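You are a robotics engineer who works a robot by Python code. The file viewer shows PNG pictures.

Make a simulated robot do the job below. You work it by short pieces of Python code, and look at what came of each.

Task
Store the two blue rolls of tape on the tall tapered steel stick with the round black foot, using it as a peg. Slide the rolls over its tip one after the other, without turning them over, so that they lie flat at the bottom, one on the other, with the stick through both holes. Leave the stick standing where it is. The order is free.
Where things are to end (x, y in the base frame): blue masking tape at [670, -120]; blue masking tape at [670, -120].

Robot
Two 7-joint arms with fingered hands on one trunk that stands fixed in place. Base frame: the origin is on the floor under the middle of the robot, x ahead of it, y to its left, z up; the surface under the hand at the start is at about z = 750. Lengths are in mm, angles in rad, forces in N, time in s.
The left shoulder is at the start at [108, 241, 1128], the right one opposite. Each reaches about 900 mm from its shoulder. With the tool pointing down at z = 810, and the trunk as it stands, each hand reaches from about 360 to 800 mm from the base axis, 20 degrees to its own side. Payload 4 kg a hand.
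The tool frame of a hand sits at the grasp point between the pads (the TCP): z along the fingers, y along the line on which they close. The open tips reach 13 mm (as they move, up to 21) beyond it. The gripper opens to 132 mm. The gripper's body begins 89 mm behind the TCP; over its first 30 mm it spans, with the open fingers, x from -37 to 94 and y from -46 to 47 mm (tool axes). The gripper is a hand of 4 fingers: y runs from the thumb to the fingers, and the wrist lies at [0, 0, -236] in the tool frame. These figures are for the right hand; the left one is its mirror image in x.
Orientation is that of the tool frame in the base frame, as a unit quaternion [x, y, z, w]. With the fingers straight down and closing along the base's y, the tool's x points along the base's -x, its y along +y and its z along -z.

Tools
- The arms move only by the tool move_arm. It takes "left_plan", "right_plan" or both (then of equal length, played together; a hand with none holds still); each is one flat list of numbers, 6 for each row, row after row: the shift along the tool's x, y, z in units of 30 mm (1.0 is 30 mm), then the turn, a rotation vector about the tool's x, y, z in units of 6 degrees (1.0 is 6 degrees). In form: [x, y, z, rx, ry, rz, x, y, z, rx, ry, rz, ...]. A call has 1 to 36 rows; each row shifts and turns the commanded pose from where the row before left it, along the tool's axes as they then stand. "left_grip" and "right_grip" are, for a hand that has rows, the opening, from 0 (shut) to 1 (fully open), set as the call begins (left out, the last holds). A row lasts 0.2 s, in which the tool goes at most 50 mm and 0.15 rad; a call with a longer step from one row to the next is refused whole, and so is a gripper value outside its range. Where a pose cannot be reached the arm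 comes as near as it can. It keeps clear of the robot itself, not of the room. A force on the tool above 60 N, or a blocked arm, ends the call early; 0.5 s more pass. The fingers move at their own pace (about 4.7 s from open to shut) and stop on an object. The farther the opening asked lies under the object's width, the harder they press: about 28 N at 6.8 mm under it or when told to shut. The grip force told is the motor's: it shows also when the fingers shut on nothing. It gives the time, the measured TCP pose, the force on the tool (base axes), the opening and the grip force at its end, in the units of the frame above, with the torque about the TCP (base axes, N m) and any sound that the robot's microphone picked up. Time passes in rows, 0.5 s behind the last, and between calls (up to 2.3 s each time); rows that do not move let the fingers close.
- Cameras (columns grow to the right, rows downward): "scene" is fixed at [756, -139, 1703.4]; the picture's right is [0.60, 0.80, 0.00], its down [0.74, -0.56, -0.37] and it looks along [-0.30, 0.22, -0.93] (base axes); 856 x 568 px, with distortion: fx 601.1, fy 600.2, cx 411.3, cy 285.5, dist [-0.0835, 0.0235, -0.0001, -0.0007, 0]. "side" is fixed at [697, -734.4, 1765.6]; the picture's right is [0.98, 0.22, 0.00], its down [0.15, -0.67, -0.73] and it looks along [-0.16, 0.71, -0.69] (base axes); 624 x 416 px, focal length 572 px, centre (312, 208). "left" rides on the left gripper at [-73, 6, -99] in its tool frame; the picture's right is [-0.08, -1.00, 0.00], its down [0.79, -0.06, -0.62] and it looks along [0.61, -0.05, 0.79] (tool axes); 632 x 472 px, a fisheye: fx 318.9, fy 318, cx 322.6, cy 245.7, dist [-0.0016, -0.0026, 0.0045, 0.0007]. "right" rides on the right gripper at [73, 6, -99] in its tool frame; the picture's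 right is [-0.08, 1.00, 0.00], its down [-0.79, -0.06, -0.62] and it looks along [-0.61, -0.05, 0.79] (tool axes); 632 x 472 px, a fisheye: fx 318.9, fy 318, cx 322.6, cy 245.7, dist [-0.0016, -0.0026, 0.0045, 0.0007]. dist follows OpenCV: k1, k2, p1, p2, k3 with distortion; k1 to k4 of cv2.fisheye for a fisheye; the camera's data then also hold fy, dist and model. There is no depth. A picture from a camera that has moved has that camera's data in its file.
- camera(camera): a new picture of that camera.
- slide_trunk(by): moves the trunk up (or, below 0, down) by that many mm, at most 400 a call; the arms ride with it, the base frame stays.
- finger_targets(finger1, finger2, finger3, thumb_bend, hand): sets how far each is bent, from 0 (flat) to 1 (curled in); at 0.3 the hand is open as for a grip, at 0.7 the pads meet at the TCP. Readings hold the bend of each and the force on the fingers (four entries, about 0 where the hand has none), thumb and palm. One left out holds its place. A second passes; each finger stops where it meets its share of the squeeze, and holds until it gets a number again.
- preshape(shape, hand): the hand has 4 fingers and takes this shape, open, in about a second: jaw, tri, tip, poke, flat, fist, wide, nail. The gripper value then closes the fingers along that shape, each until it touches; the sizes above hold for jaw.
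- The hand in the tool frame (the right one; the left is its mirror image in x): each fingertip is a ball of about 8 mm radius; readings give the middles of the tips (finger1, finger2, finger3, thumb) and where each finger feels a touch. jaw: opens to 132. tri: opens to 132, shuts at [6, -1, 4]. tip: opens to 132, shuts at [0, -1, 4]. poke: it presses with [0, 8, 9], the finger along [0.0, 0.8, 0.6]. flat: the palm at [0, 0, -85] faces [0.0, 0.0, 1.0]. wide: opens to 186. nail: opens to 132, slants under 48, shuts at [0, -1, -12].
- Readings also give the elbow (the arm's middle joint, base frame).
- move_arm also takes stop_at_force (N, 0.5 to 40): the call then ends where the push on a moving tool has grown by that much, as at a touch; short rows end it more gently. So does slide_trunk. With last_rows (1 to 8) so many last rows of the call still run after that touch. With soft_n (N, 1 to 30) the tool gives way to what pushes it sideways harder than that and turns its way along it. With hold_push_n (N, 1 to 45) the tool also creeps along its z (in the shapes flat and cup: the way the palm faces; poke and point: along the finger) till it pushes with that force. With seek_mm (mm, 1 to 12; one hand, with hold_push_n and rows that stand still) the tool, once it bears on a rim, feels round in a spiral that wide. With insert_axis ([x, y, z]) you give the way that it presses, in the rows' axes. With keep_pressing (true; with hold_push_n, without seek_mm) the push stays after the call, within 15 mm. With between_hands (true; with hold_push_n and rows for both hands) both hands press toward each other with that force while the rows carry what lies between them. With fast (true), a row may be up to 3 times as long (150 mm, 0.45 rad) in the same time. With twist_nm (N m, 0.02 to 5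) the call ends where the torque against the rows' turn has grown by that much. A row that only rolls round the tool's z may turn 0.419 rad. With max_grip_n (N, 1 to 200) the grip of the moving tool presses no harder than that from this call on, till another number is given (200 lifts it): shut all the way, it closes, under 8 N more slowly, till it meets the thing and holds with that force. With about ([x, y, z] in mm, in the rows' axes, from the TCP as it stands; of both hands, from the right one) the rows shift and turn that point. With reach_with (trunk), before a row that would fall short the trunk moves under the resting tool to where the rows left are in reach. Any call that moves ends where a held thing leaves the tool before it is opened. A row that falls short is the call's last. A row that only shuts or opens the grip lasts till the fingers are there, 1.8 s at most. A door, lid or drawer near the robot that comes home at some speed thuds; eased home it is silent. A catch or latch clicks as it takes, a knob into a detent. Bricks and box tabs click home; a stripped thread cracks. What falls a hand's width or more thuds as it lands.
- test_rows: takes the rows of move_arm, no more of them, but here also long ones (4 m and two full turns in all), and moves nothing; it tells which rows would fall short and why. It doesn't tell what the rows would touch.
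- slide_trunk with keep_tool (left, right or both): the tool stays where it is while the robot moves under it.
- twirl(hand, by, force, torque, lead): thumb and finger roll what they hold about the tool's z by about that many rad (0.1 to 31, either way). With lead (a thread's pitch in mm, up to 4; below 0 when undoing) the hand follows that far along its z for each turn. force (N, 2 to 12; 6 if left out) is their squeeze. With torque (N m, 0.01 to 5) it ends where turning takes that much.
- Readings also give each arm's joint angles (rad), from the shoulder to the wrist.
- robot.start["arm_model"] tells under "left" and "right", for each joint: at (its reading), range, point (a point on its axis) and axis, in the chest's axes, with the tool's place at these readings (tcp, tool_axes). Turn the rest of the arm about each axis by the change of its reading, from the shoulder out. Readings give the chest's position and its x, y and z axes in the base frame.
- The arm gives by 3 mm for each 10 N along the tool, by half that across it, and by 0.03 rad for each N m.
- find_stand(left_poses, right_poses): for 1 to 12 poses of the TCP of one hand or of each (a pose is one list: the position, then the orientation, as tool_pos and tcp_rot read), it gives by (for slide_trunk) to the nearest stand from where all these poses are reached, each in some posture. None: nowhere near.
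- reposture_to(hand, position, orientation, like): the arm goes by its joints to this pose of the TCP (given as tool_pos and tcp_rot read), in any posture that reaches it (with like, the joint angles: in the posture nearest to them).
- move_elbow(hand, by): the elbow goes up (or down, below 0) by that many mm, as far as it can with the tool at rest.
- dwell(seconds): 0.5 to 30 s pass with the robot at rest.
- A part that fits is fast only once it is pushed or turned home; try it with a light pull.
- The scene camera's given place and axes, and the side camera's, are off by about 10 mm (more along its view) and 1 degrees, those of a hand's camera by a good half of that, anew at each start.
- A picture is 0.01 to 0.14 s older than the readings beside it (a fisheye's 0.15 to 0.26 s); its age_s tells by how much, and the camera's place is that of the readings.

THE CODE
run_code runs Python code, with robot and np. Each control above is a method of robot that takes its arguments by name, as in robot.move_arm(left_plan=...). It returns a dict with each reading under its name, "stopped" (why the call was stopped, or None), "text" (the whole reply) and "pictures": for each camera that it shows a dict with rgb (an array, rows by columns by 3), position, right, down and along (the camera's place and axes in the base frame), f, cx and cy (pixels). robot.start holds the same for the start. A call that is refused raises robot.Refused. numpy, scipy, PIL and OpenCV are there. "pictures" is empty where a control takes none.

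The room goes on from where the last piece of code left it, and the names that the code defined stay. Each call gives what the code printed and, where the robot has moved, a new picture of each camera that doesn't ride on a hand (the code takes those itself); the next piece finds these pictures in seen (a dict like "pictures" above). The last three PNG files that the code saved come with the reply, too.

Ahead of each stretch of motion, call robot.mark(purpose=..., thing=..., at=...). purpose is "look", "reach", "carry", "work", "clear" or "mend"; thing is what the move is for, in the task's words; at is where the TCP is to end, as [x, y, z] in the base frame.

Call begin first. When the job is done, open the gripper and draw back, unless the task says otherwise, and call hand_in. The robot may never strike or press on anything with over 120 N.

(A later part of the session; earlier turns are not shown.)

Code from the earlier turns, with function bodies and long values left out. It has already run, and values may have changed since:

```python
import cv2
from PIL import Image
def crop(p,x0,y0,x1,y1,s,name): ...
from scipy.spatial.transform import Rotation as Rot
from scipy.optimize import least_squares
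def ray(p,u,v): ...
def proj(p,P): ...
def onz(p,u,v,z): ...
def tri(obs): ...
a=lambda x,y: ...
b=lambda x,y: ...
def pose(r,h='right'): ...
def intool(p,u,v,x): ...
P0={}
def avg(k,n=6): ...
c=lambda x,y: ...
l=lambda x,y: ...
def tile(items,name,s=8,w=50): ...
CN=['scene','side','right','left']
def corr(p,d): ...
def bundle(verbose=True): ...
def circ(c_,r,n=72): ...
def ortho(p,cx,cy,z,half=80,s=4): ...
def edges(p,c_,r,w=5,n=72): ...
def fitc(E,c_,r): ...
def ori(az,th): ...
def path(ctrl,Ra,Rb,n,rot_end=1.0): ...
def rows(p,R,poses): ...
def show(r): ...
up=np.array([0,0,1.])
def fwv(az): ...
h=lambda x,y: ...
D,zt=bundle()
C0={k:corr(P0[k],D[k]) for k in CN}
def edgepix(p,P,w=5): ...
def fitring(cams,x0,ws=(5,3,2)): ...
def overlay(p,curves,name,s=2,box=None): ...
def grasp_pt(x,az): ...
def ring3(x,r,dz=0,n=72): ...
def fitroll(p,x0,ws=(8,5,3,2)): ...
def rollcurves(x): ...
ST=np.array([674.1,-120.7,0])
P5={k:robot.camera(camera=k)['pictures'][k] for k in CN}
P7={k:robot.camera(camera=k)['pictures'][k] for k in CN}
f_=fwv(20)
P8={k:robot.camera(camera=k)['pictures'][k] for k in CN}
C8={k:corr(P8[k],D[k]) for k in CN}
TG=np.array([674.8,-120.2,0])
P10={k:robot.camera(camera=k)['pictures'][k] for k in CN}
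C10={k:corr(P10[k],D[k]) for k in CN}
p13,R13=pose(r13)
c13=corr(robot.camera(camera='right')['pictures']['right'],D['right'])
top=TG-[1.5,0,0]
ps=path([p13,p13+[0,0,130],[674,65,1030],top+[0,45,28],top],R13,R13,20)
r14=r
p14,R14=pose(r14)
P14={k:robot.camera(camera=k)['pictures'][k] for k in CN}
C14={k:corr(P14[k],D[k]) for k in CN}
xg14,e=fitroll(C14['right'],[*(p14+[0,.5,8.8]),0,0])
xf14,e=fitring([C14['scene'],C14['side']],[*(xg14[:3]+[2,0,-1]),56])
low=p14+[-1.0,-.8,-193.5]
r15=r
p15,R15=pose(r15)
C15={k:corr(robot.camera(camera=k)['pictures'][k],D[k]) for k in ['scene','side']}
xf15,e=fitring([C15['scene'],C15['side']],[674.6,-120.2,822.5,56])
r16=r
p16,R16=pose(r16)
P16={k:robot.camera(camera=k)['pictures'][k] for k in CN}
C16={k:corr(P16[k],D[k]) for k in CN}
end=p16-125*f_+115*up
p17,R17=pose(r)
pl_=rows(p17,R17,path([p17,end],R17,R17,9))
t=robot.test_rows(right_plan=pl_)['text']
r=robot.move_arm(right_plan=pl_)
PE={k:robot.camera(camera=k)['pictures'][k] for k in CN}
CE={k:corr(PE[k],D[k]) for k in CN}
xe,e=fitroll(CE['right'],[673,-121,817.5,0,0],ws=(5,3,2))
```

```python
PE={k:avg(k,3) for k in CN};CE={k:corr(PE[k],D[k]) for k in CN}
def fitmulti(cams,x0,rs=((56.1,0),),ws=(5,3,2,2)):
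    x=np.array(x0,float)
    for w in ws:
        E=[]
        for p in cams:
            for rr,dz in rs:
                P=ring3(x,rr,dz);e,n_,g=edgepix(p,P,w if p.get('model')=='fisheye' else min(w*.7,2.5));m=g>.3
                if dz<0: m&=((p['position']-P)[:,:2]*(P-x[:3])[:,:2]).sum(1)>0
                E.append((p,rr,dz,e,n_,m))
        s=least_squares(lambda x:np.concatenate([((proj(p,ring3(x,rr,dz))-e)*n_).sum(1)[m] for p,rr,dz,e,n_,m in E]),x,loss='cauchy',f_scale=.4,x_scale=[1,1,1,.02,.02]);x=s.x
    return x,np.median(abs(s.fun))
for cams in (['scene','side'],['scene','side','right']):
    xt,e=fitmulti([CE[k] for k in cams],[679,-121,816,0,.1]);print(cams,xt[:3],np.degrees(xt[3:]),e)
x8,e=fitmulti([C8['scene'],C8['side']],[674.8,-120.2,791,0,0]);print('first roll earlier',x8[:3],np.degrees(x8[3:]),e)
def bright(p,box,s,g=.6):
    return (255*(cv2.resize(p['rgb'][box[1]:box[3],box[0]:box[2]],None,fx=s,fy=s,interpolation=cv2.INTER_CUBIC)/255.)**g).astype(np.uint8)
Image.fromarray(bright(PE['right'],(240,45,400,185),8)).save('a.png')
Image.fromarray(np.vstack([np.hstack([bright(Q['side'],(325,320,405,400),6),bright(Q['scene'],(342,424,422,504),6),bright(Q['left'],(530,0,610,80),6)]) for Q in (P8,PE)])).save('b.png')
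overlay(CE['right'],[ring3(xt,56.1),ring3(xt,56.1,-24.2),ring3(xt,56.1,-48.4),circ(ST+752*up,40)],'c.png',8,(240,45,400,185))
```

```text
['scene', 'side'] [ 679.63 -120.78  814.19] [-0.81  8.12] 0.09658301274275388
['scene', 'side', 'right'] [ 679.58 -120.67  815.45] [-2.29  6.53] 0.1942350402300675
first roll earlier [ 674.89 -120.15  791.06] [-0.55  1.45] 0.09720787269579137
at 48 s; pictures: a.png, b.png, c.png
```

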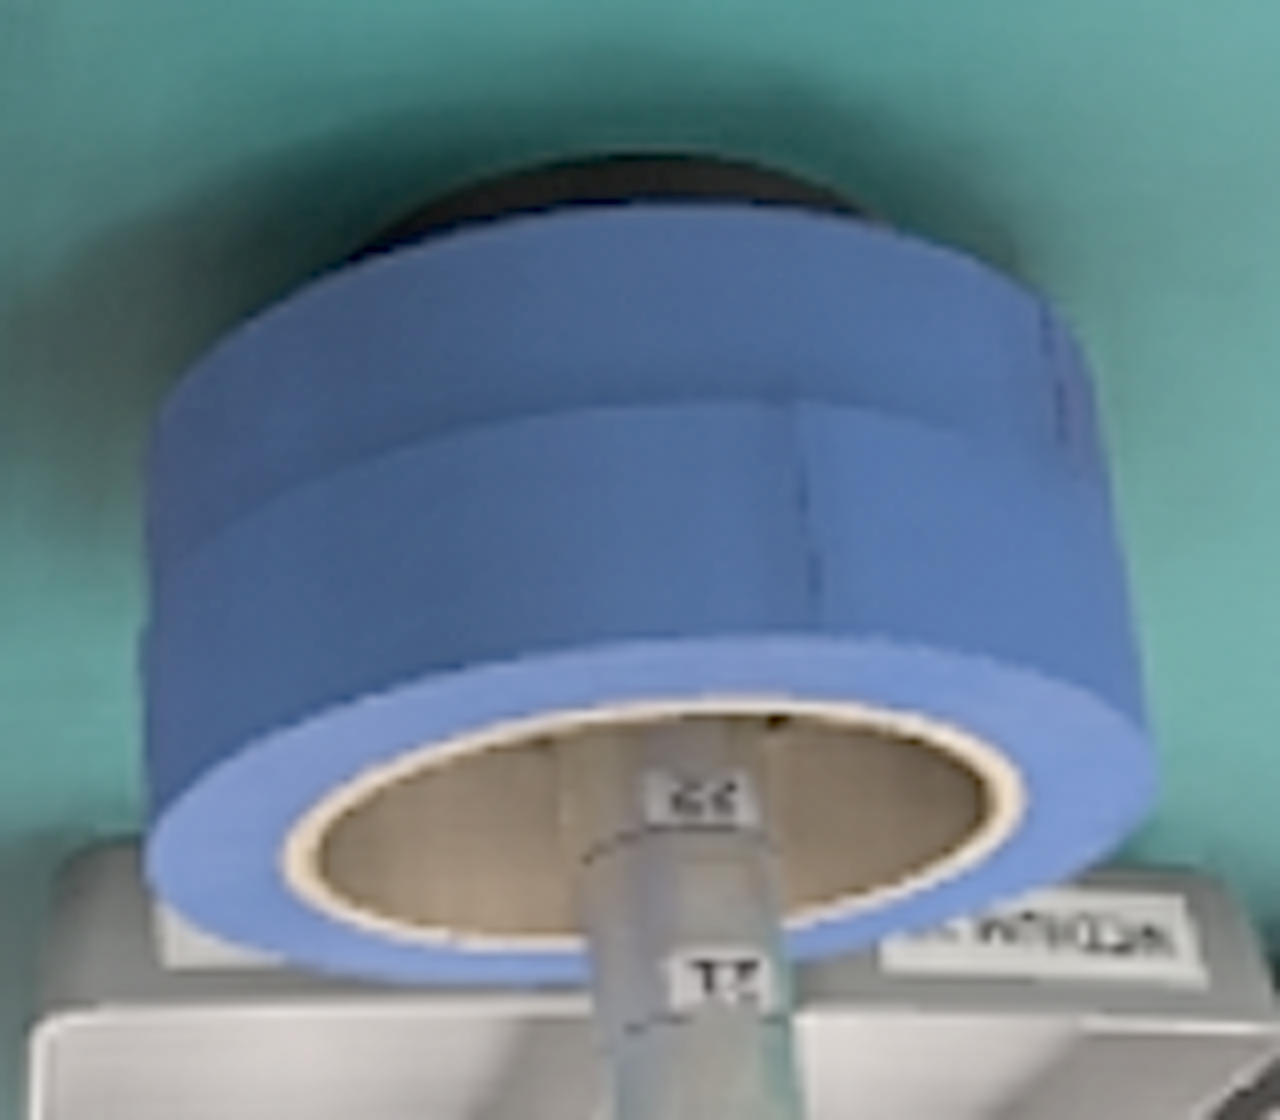

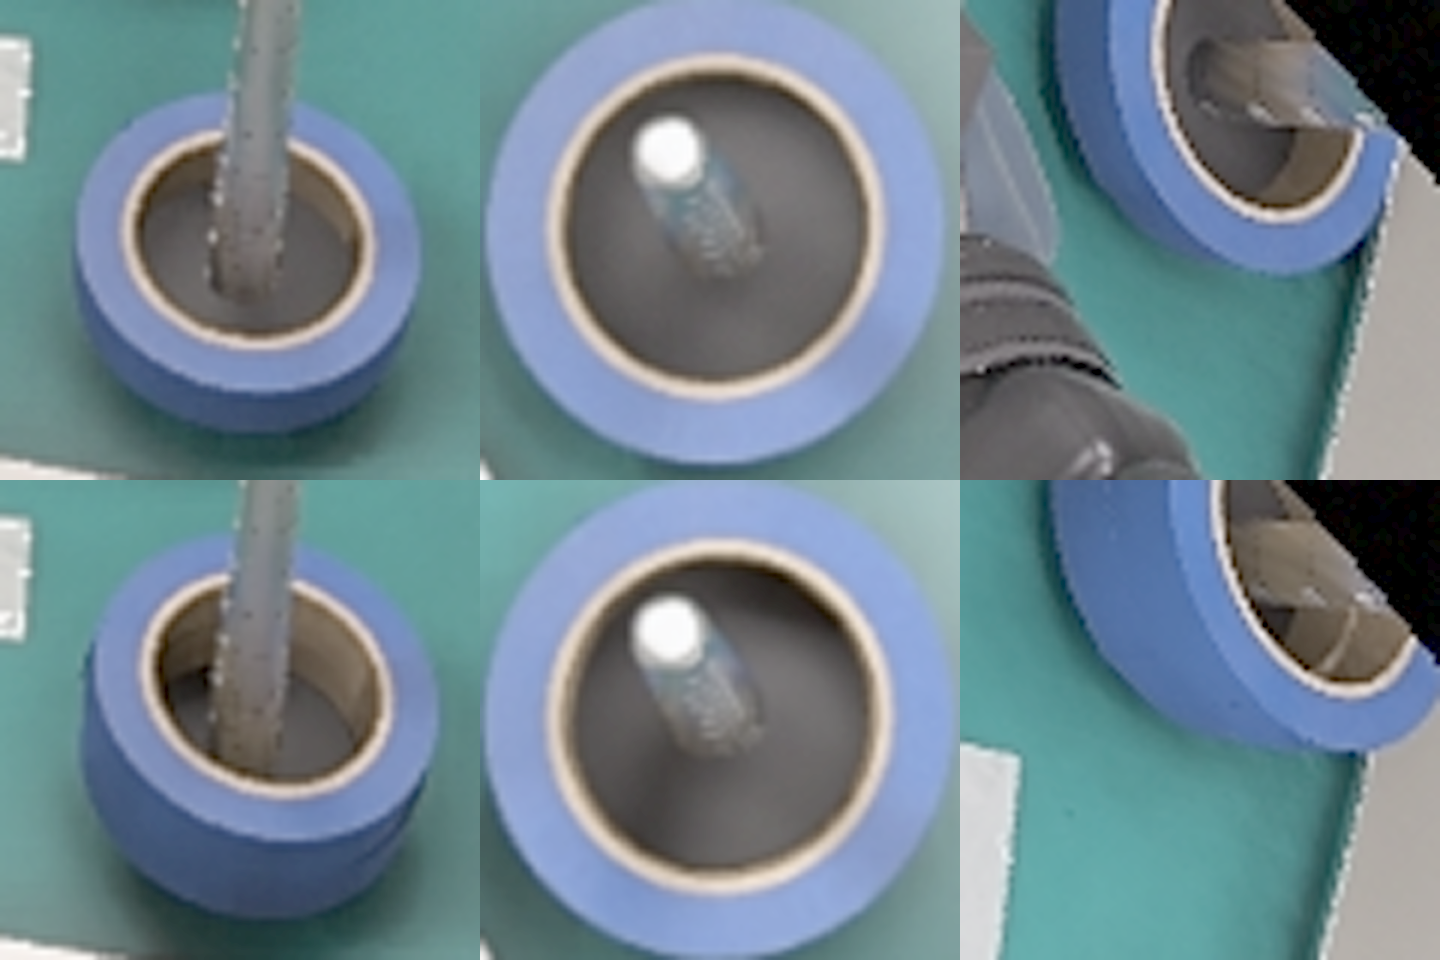

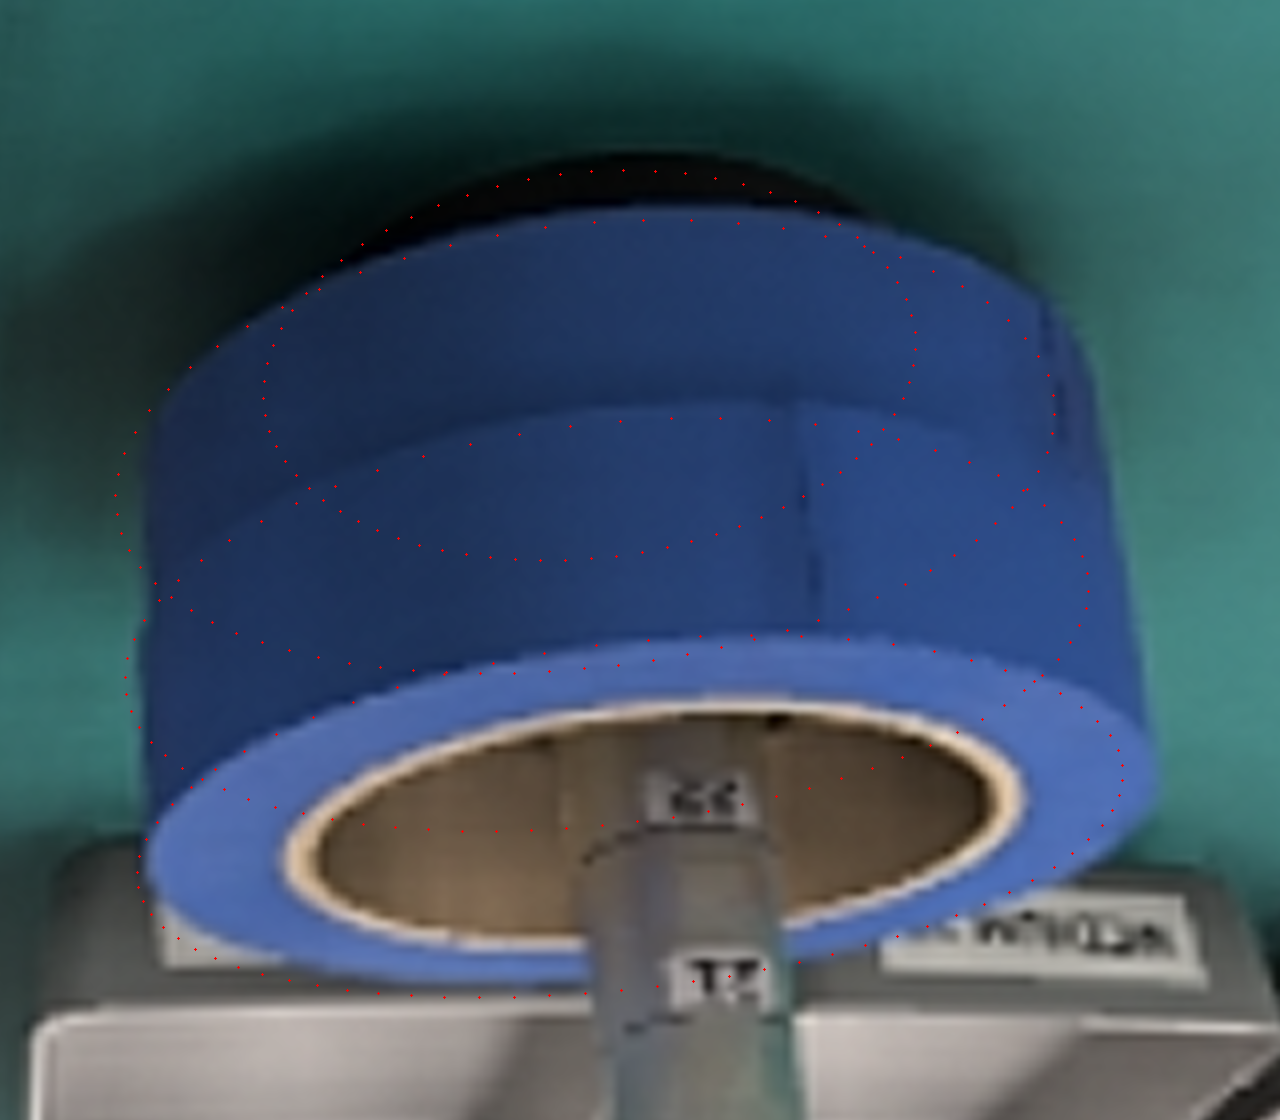

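```python
for n,C,x0 in [('8',C8,[674.8,-120.2,791,0,0]),('10',C10,[674.8,-120.2,791,0,0]),('16',C16,[674.8,-121.4,815.3,0,0.02]),('E',CE,[679.6,-120.8,814.5,0,.13]),('ref r1',C0,[669.3,110.8,773.5,0,0])]:
    x_,e=fitmulti([C['scene'],C['side']],x0,rs=((56.1,0),),ws=(3,2,2));print(n,x_[:3],np.degrees(x_[3:]),e)
def prof(p,c_,angs,r0,r1):
    rr=np.arange(r0,r1,.5);o=[]
    for a_ in np.radians(angs):
        uv=proj(p,np.array(c_)+rr[:,None]*[np.cos(a_),np.sin(a_),0]).astype(np.float32)
        o.append(cv2.remap(p['rgb'].astype(np.float32),uv[None,:,0],uv[None,:,1],cv2.INTER_CUBIC)[0])
    return rr,np.mean(o,0)
rr,v=prof(C0['scene'],[674.5,-120.8,767],np.r_[60:120:4,240:300:4],35,44)
rr2,v2=prof(C8['scene'],[674.9,-120.15,791.1],np.r_[60:120:4,240:300:4],35,44)
print(np.c_[rr,v,v2].round(1))
Image.fromarray(np.hstack([bright(P0['side'],(335,340,395,395),10,.5),bright(P0['right'],(298,193,358,248),10,.5)])).save('a.png')
Image.fromarray(np.vstack([bright(P5['right'],(200,70,450,160),5,.4),bright(P7['right'],(200,70,450,160),5,.4)])).save('b.png')
Image.fromarray(np.hstack([bright(P8['right'],(0,100,70,240),6,.4),bright(c13,(0,170,70,310),6,.4),bright(P10['right'],(0,0,70,140),6,.4)])).save('c.png')
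```

```text
8 [ 674.89 -120.14  791.06] [-0.58  1.49] 0.09652313854095572
10 [ 674.9  -120.16  791.1 ] [-0.54  1.37] 0.09464775528365449
16 [ 674.59 -121.48  815.18] [-0.2  -0.32] 0.18621037742474578
E [ 679.63 -120.78  814.21] [-0.82  8.1 ] 0.0975760003785842
ref r1 [669.4  110.73 773.58] [0.28 0.33] 0.09806583076030258
[[ 35.   77.   75.4  76.9  39.6  35.2  31. ]
 [ 35.5  77.   75.6  77.1  39.3  33.3  27.1]
 [ 36.   76.5  75.6  77.1  44.   36.   27.3]
 [ 36.5  74.9  74.9  76.3  57.7  47.3  35.5]
 [ 37.   71.7  73.2  74.4  81.7  68.8  53.8]
 [ 37.5  66.6  70.2  71.3 114.1  98.8  80.9]
 [ 38.   60.7  67.   67.9 148.3 131.1 111.4]
 [ 38.5  56.1  65.9  66.6 178.2 159.8 139.8]
 [ 39.   55.3  69.3  69.6 196.7 178.1 159.8]
 [ 39.5  59.   77.7  77.5 202.3 184.9 170.7]
 [ 40.   65.5  88.8  88.2 197.1 182.3 174.6]
 [ 40.5  72.   99.7  98.6 183.5 172.7 173.5]
 [ 41.   75.8 107.5 106.1 164.7 158.7 169.2]
 [ 41.5  76.4 111.5 109.7 144.1 143.4 164. ]
 [ 42.   75.3 112.9 110.8 125.4 130.2 161. ]
 [ 42.5  74.1 113.8 111.5 112.6 122.4 161.7]
 [ 43.   73.4 114.5 112.1 105.7 119.7 165.9]
 [ 43.5  73.2 115.2 112.8 102.5 119.9 171.6]]
at 48 s; pictures: a.png, b.png, c.png
```

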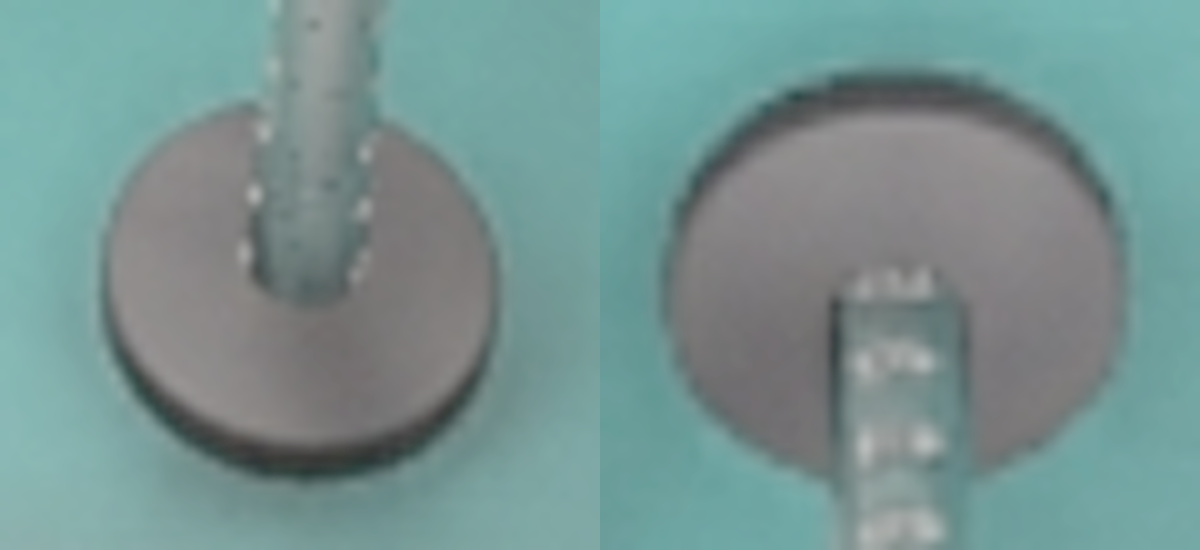

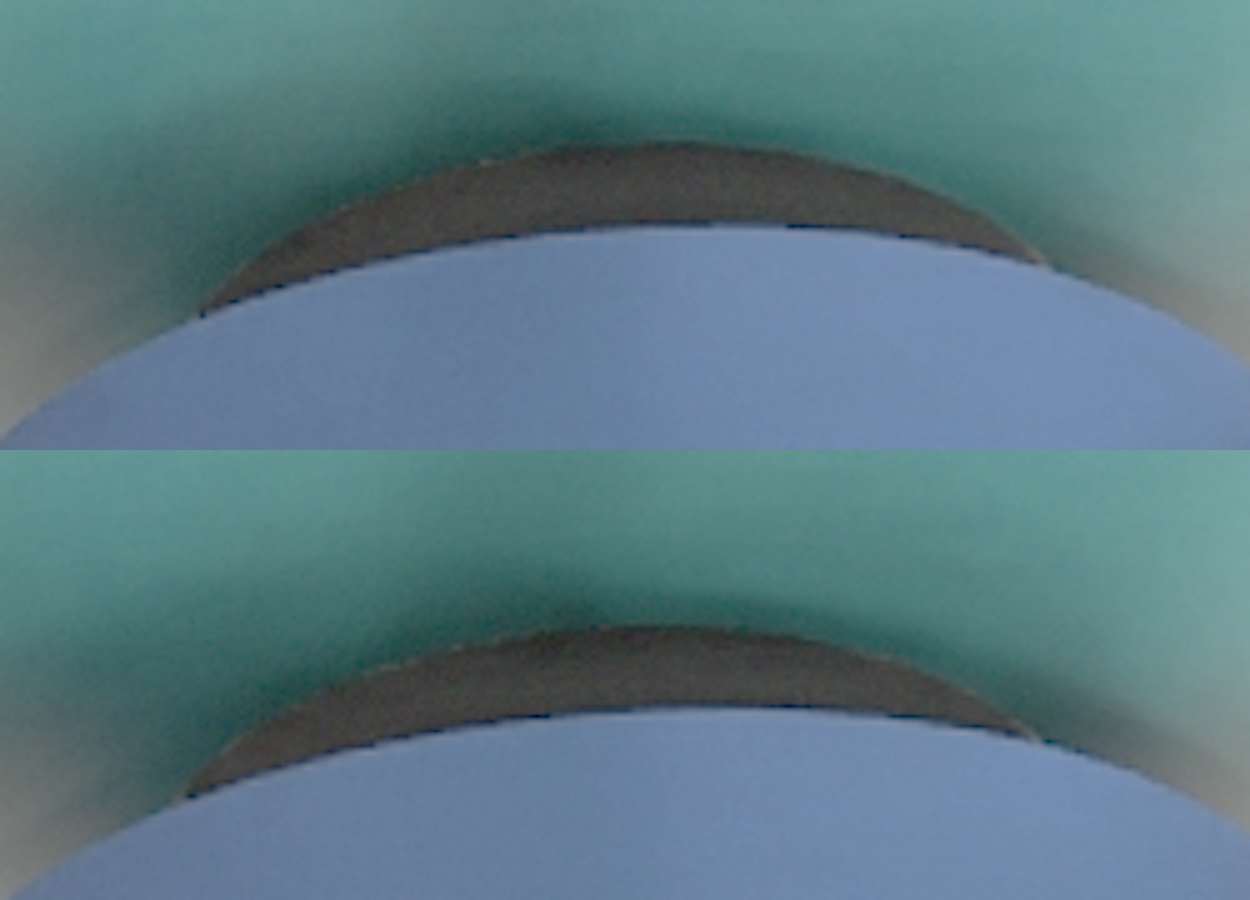

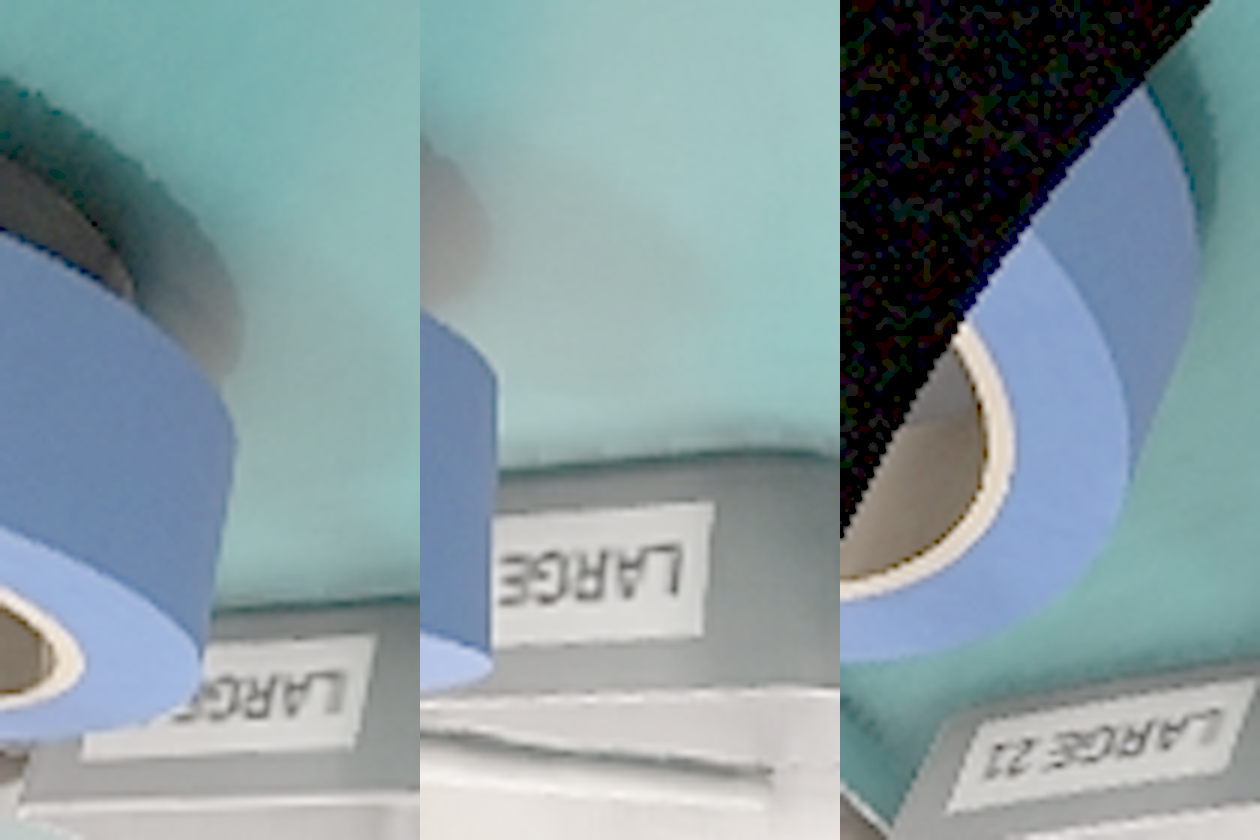

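```python
xh,e=fitmulti([CE['right']],xe,rs=((56.1,0),),ws=(4,3,2,1.5));print('hand top',xh[:3],np.degrees(xh[3:]),e)
xh2,e=fitmulti([CE['right']],xh,rs=((56.1,0),(37.8,0)),ws=(1.2,1.2));print('hand top+hole',xh2[:3],np.degrees(xh2[3:]),e)
for k in (37.7,41.2):
    x_,e=fitmulti([CE['scene'],CE['side']],[679.6,-120.8,814.3,-.015,.135],rs=((k,0),),ws=(1.5,1.2));print(k,x_[:3],np.degrees(x_[3:]),e)
overlay(CE['right'],[ring3(xh,56.1),ring3(xh,37.8),ring3(xh,56.1,-24.2),ring3(xh,56.1,-48.4)],'c.png',8,(240,45,400,185))
p18,R18=pose(r)
OG=Rot.from_rotvec(np.radians(1)*fwv(8))*ori(8,42);GM=np.array([677.3,-120.2,806])
OL=Rot.from_rotvec(-np.radians([-1.1,7.6,0]))*OG
ps_in=path([p18,GM-70*fwv(8)+65*up,GM-25*fwv(8)+28*up,GM],R18,OG,10,.6)
print(robot.test_rows(right_plan=rows(p18,R18,ps_in+[(np.array([662,-121,817.]),OL),(np.array([662,-121,804.]),OL),(np.array([545,-145,915.]),OL)]))['text'])
```

```text
hand top [ 671.95 -121.06  819.69] [-1.77  7.13] 0.298360805738835
hand top+hole [ 672.24 -120.82  819.38] [-1.72  7.03] 0.27425968406099793
37.7 [ 679.57 -120.68  814.34] [-1.84  8.19] 0.042588862444860556
41.2 [ 679.6  -120.7   814.31] [-0.54  8.11] 0.04576849764751027
every row is in reach
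right fingertips at the last pose, as now bent (base frame): [[508.0, -48.0, 906.0], [539.0, -71.0, 912.0], [537.0, -42.0, 941.0], [560.0, -218.0, 911.0]]
at 48 s; pictures: scene, side, c.png
```

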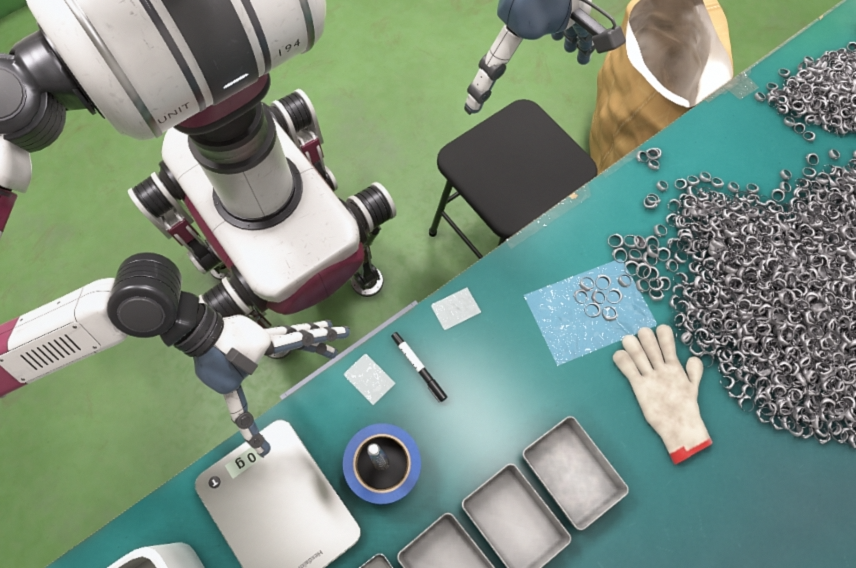

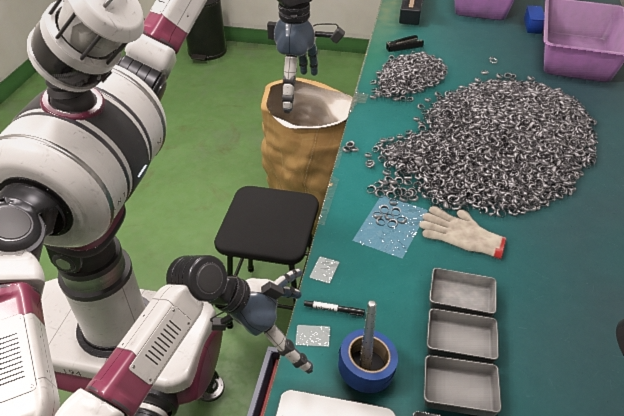

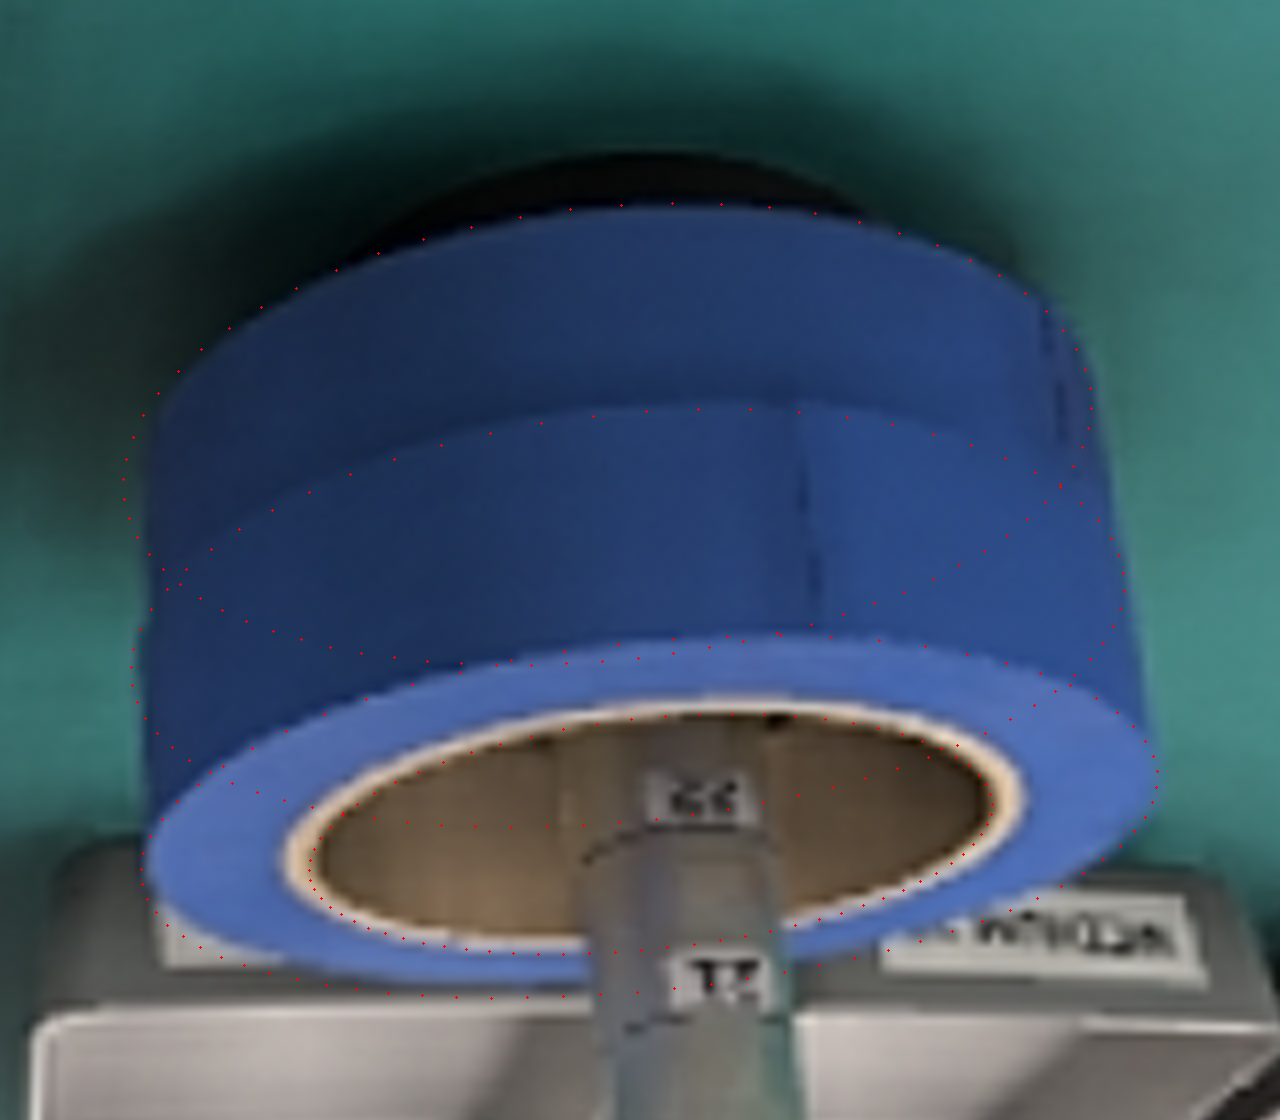

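```python
robot.mark(purpose='mend',thing='blue masking tape (top roll)',at=list(GM))
r=robot.move_arm(right_plan=rows(p18,R18,ps_in));show(r);r19=r;p19,R19=pose(r19)
P19={k:robot.camera(camera=k)['pictures'][k] for k in CN};C19={k:corr(P19[k],D[k]) for k in CN}
xg19,e=fitroll(C19['right'],[677,-120.8,816.5,-.025,.14],ws=(5,3,2));print(xg19[:3],np.degrees(xg19[3:]),e,xg19[:3]-p19)
overlay(C19['right'],rollcurves(xg19),'a.png');crop(P19['scene'],300,385,440,515,7,'b.png')
```

```text
stopped None
clock: 50.3
right_tool_pos: [678.3, -119.7, 805.1]
right_tcp_rot: [-0.065, 0.932, 0.034, 0.355]
right_contact_force: [-1.4, -0.4, 0.5]
right_ft_torque: [0.02, 0.0, -0.01]
right_gripper_width: 131.6
right_finger_force: 0.1
right_shape: tip
right_bend: [0.02, 0.3, 0.01, 0.3]
right_finger forces: [0.0, 0.0, 0.0, 0.1, 0.0, 0.0]
right_fingertips: [[22.9, 101.3, -10.4], [-0.4, 74.4, 4.9], [-23.7, 103.1, -11.7], [-1.0, -75.0, 4.4]]
right_joint angles: [1.229, 0.628, 1.859, 1.827, 0.499, 1.22, 2.653]
right_elbow: [361.5, -420.2, 976.0]
right joints allow a turn about the tool's z of: [0.873, -6.283]
trunk travel left (down, up): [-144.0, 207.0]
chest position: [87.7, -0.2, 1133.7]
chest axes: [[0.9749, 0.0, -0.2225], [0.0, 1.0, 0.0], [0.2225, 0.0, 0.9749]]
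[ 676.48 -120.64  815.2 ] [-3.31  9.47] 0.7180872518464319 [-1.82 -0.94 10.1 ]
at 50 s; pictures: scene, side, a.png, b.png
```

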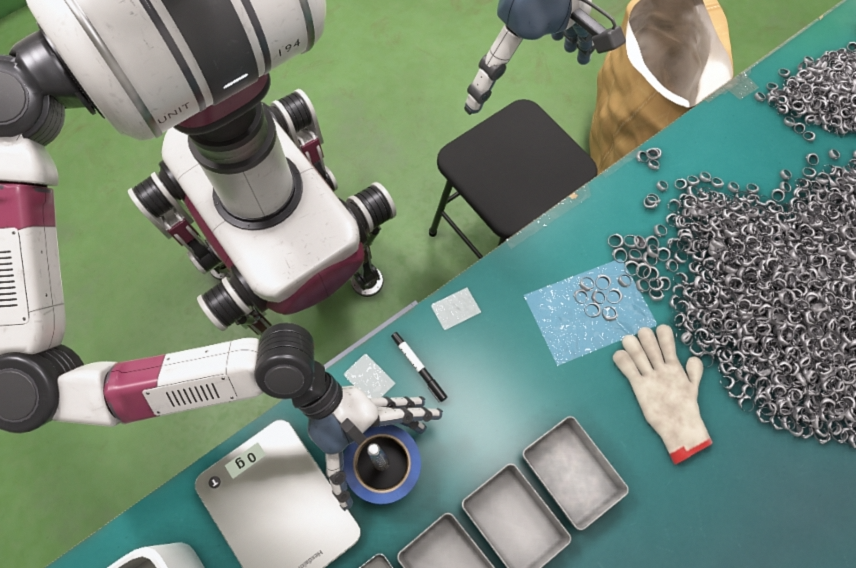

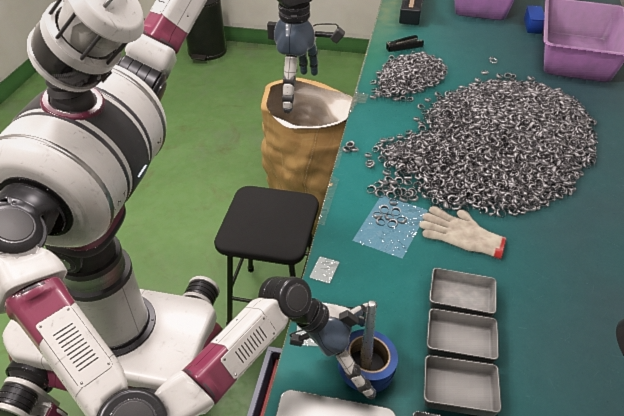

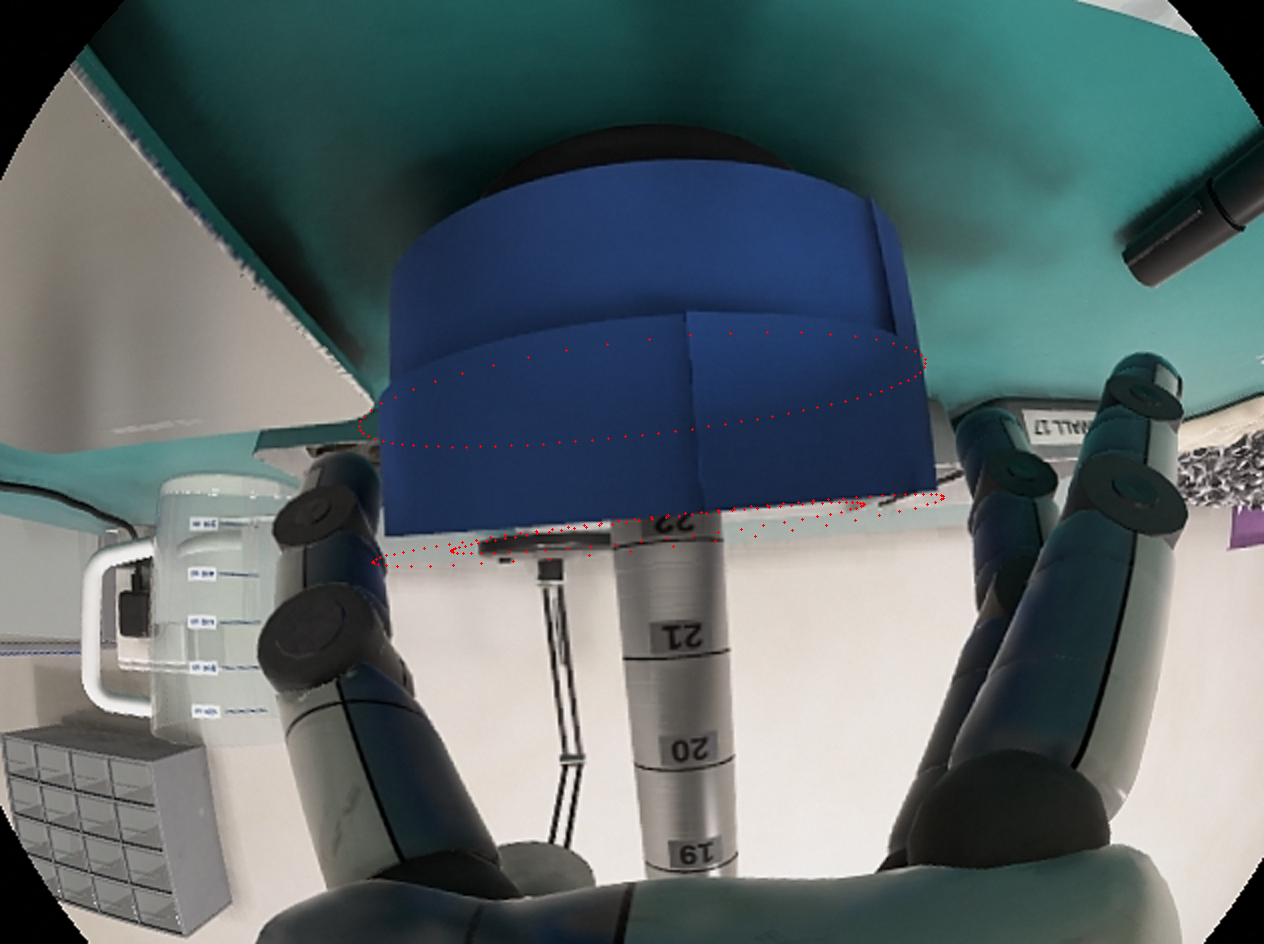

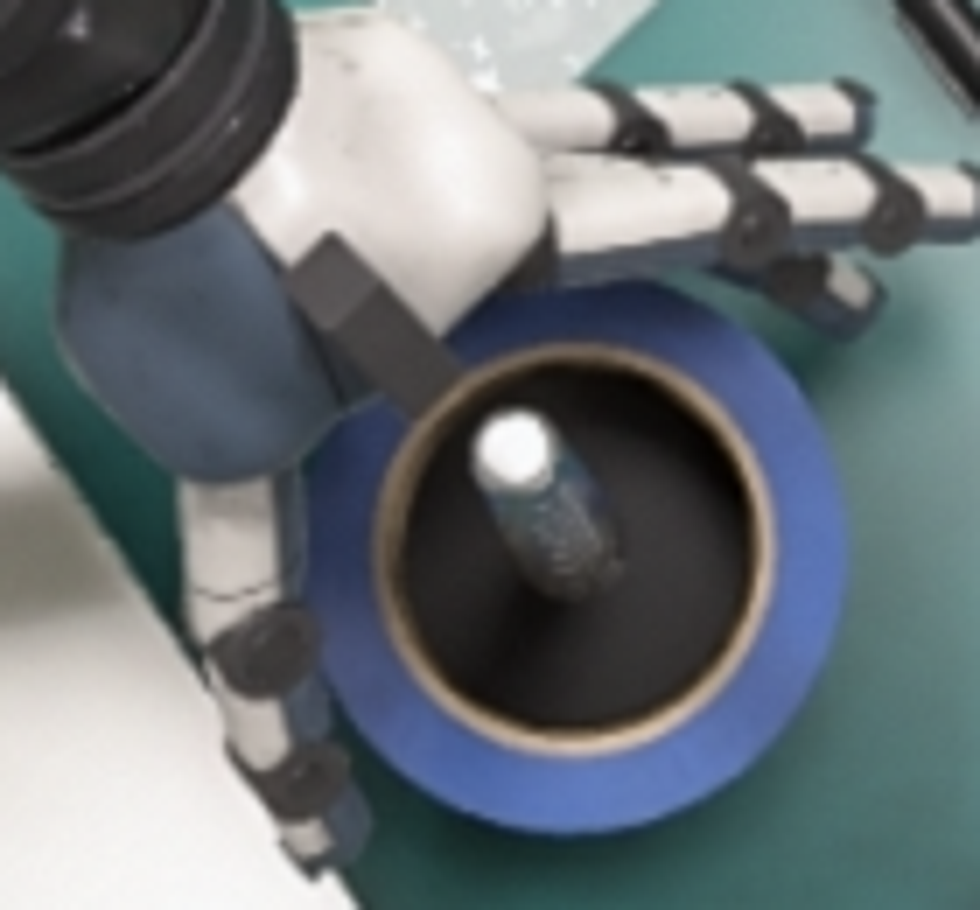

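```python
r=robot.move_arm(right_plan=[0]*6,right_grip=0.0,max_grip_n=22);r20=r;p20,R20=pose(r20)
print({k:r[k] for k in ['stopped','right_tool_pos','right_mean force','right_gripper_width','right_finger forces','right_touch']})
assert r['right_finger forces'][1]>15 and r['right_finger forces'][4]>15
P20=robot.camera(camera='right')['pictures']['right']
OL=Rot.from_rotvec(-np.radians([-1.2,7.8,0]))*R20
hov=p20+[-14.5,-1.2,12]
robot.mark(purpose='mend',thing='blue masking tape (top roll)',at=list(hov-11*up))
r=robot.move_arm(right_plan=rows(p20,R20,path([p20,p20+11*up,hov],R20,OL,6)));show(r);r21=r;p21,R21=pose(r21)
P21={k:robot.camera(camera=k)['pictures'][k] for k in CN};C21={k:corr(P21[k],D[k]) for k in CN}
x_,e=fitmulti([C21['scene'],C21['side']],[663.5,-122,826.5,0,0],rs=((41.2,0),),ws=(2,1.5,1.2));print(x_[:3],np.degrees(x_[3:]),e)
print(fitring([C21['scene'],C21['side']],[*x_[:3],56]))
crop(P20,100,30,550,330,2,'a.png');crop(P21['right'],0,0,632,472,2,'b.png')
Image.fromarray(np.vstack([np.hstack([bright(Q['side'],(325,320,405,400),6),bright(Q['scene'],(342,424,422,504),6),bright(Q['left'],(530,0,610,80),6)]) for Q in (P8,P21)])).save('c.png')
```

```text
{'stopped': None, 'right_tool_pos': [678.0, -119.6, 805.3], 'right_mean force': [0.13, 0.09, -0.14], 'right_gripper_width': 104.3, 'right_finger forces': [0.0, 23.0, 0.0, 0.0, 23.4, 0.0], 'right_touch': [None, [0.3, 55.3, 6.0], None, [-0.4, -55.5, -5.6]]}
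stopped None
clock: 54.0
right_tool_pos: [663.0, -121.2, 817.0]
right_tcp_rot: [-0.063, 0.906, 0.036, 0.417]
right_contact_force: [-0.7, 0.2, -1.3]
right_ft_torque: [0.02, 0.0, -0.01]
right_gripper_width: 106.9
right_finger_force: 22.4
right_shape: tip
right_bend: [0.26, 0.39, 0.26, 0.37]
right_finger forces: [0.0, 20.5, 0.0, 0.0, 20.6, 0.1]
right_fingertips: [[23.3, 77.5, 4.1], [-0.2, 58.9, 5.8], [-23.4, 78.5, 3.5], [0.1, -61.9, 3.7]]
right_touch: [-, [-0.3, 54.0, 6.1], -, [1.2, -55.3, 1.0]]
right_joint angles: [1.171, 0.679, 1.85, 1.951, 0.307, 1.206, 2.752]
right_elbow: [344.6, -431.5, 968.3]
right joints allow a turn about the tool's z of: [0.873, -5.76]
trunk travel left (down, up): [-144.0, 207.0]
chest position: [87.8, -0.2, 1133.7]
chest axes: [[0.9749, 0.0, -0.2226], [0.0, 1.0, 0.0], [0.2226, 0.0, 0.9749]]
[ 664.39 -121.42  826.07] [0.17 1.65] 0.053451996043750866
(array([ 664.32, -121.42,  825.  ,   56.15]), np.float64(0.10848257109695623))
at 54 s; pictures: scene, side, a.png, b.png, c.png
```

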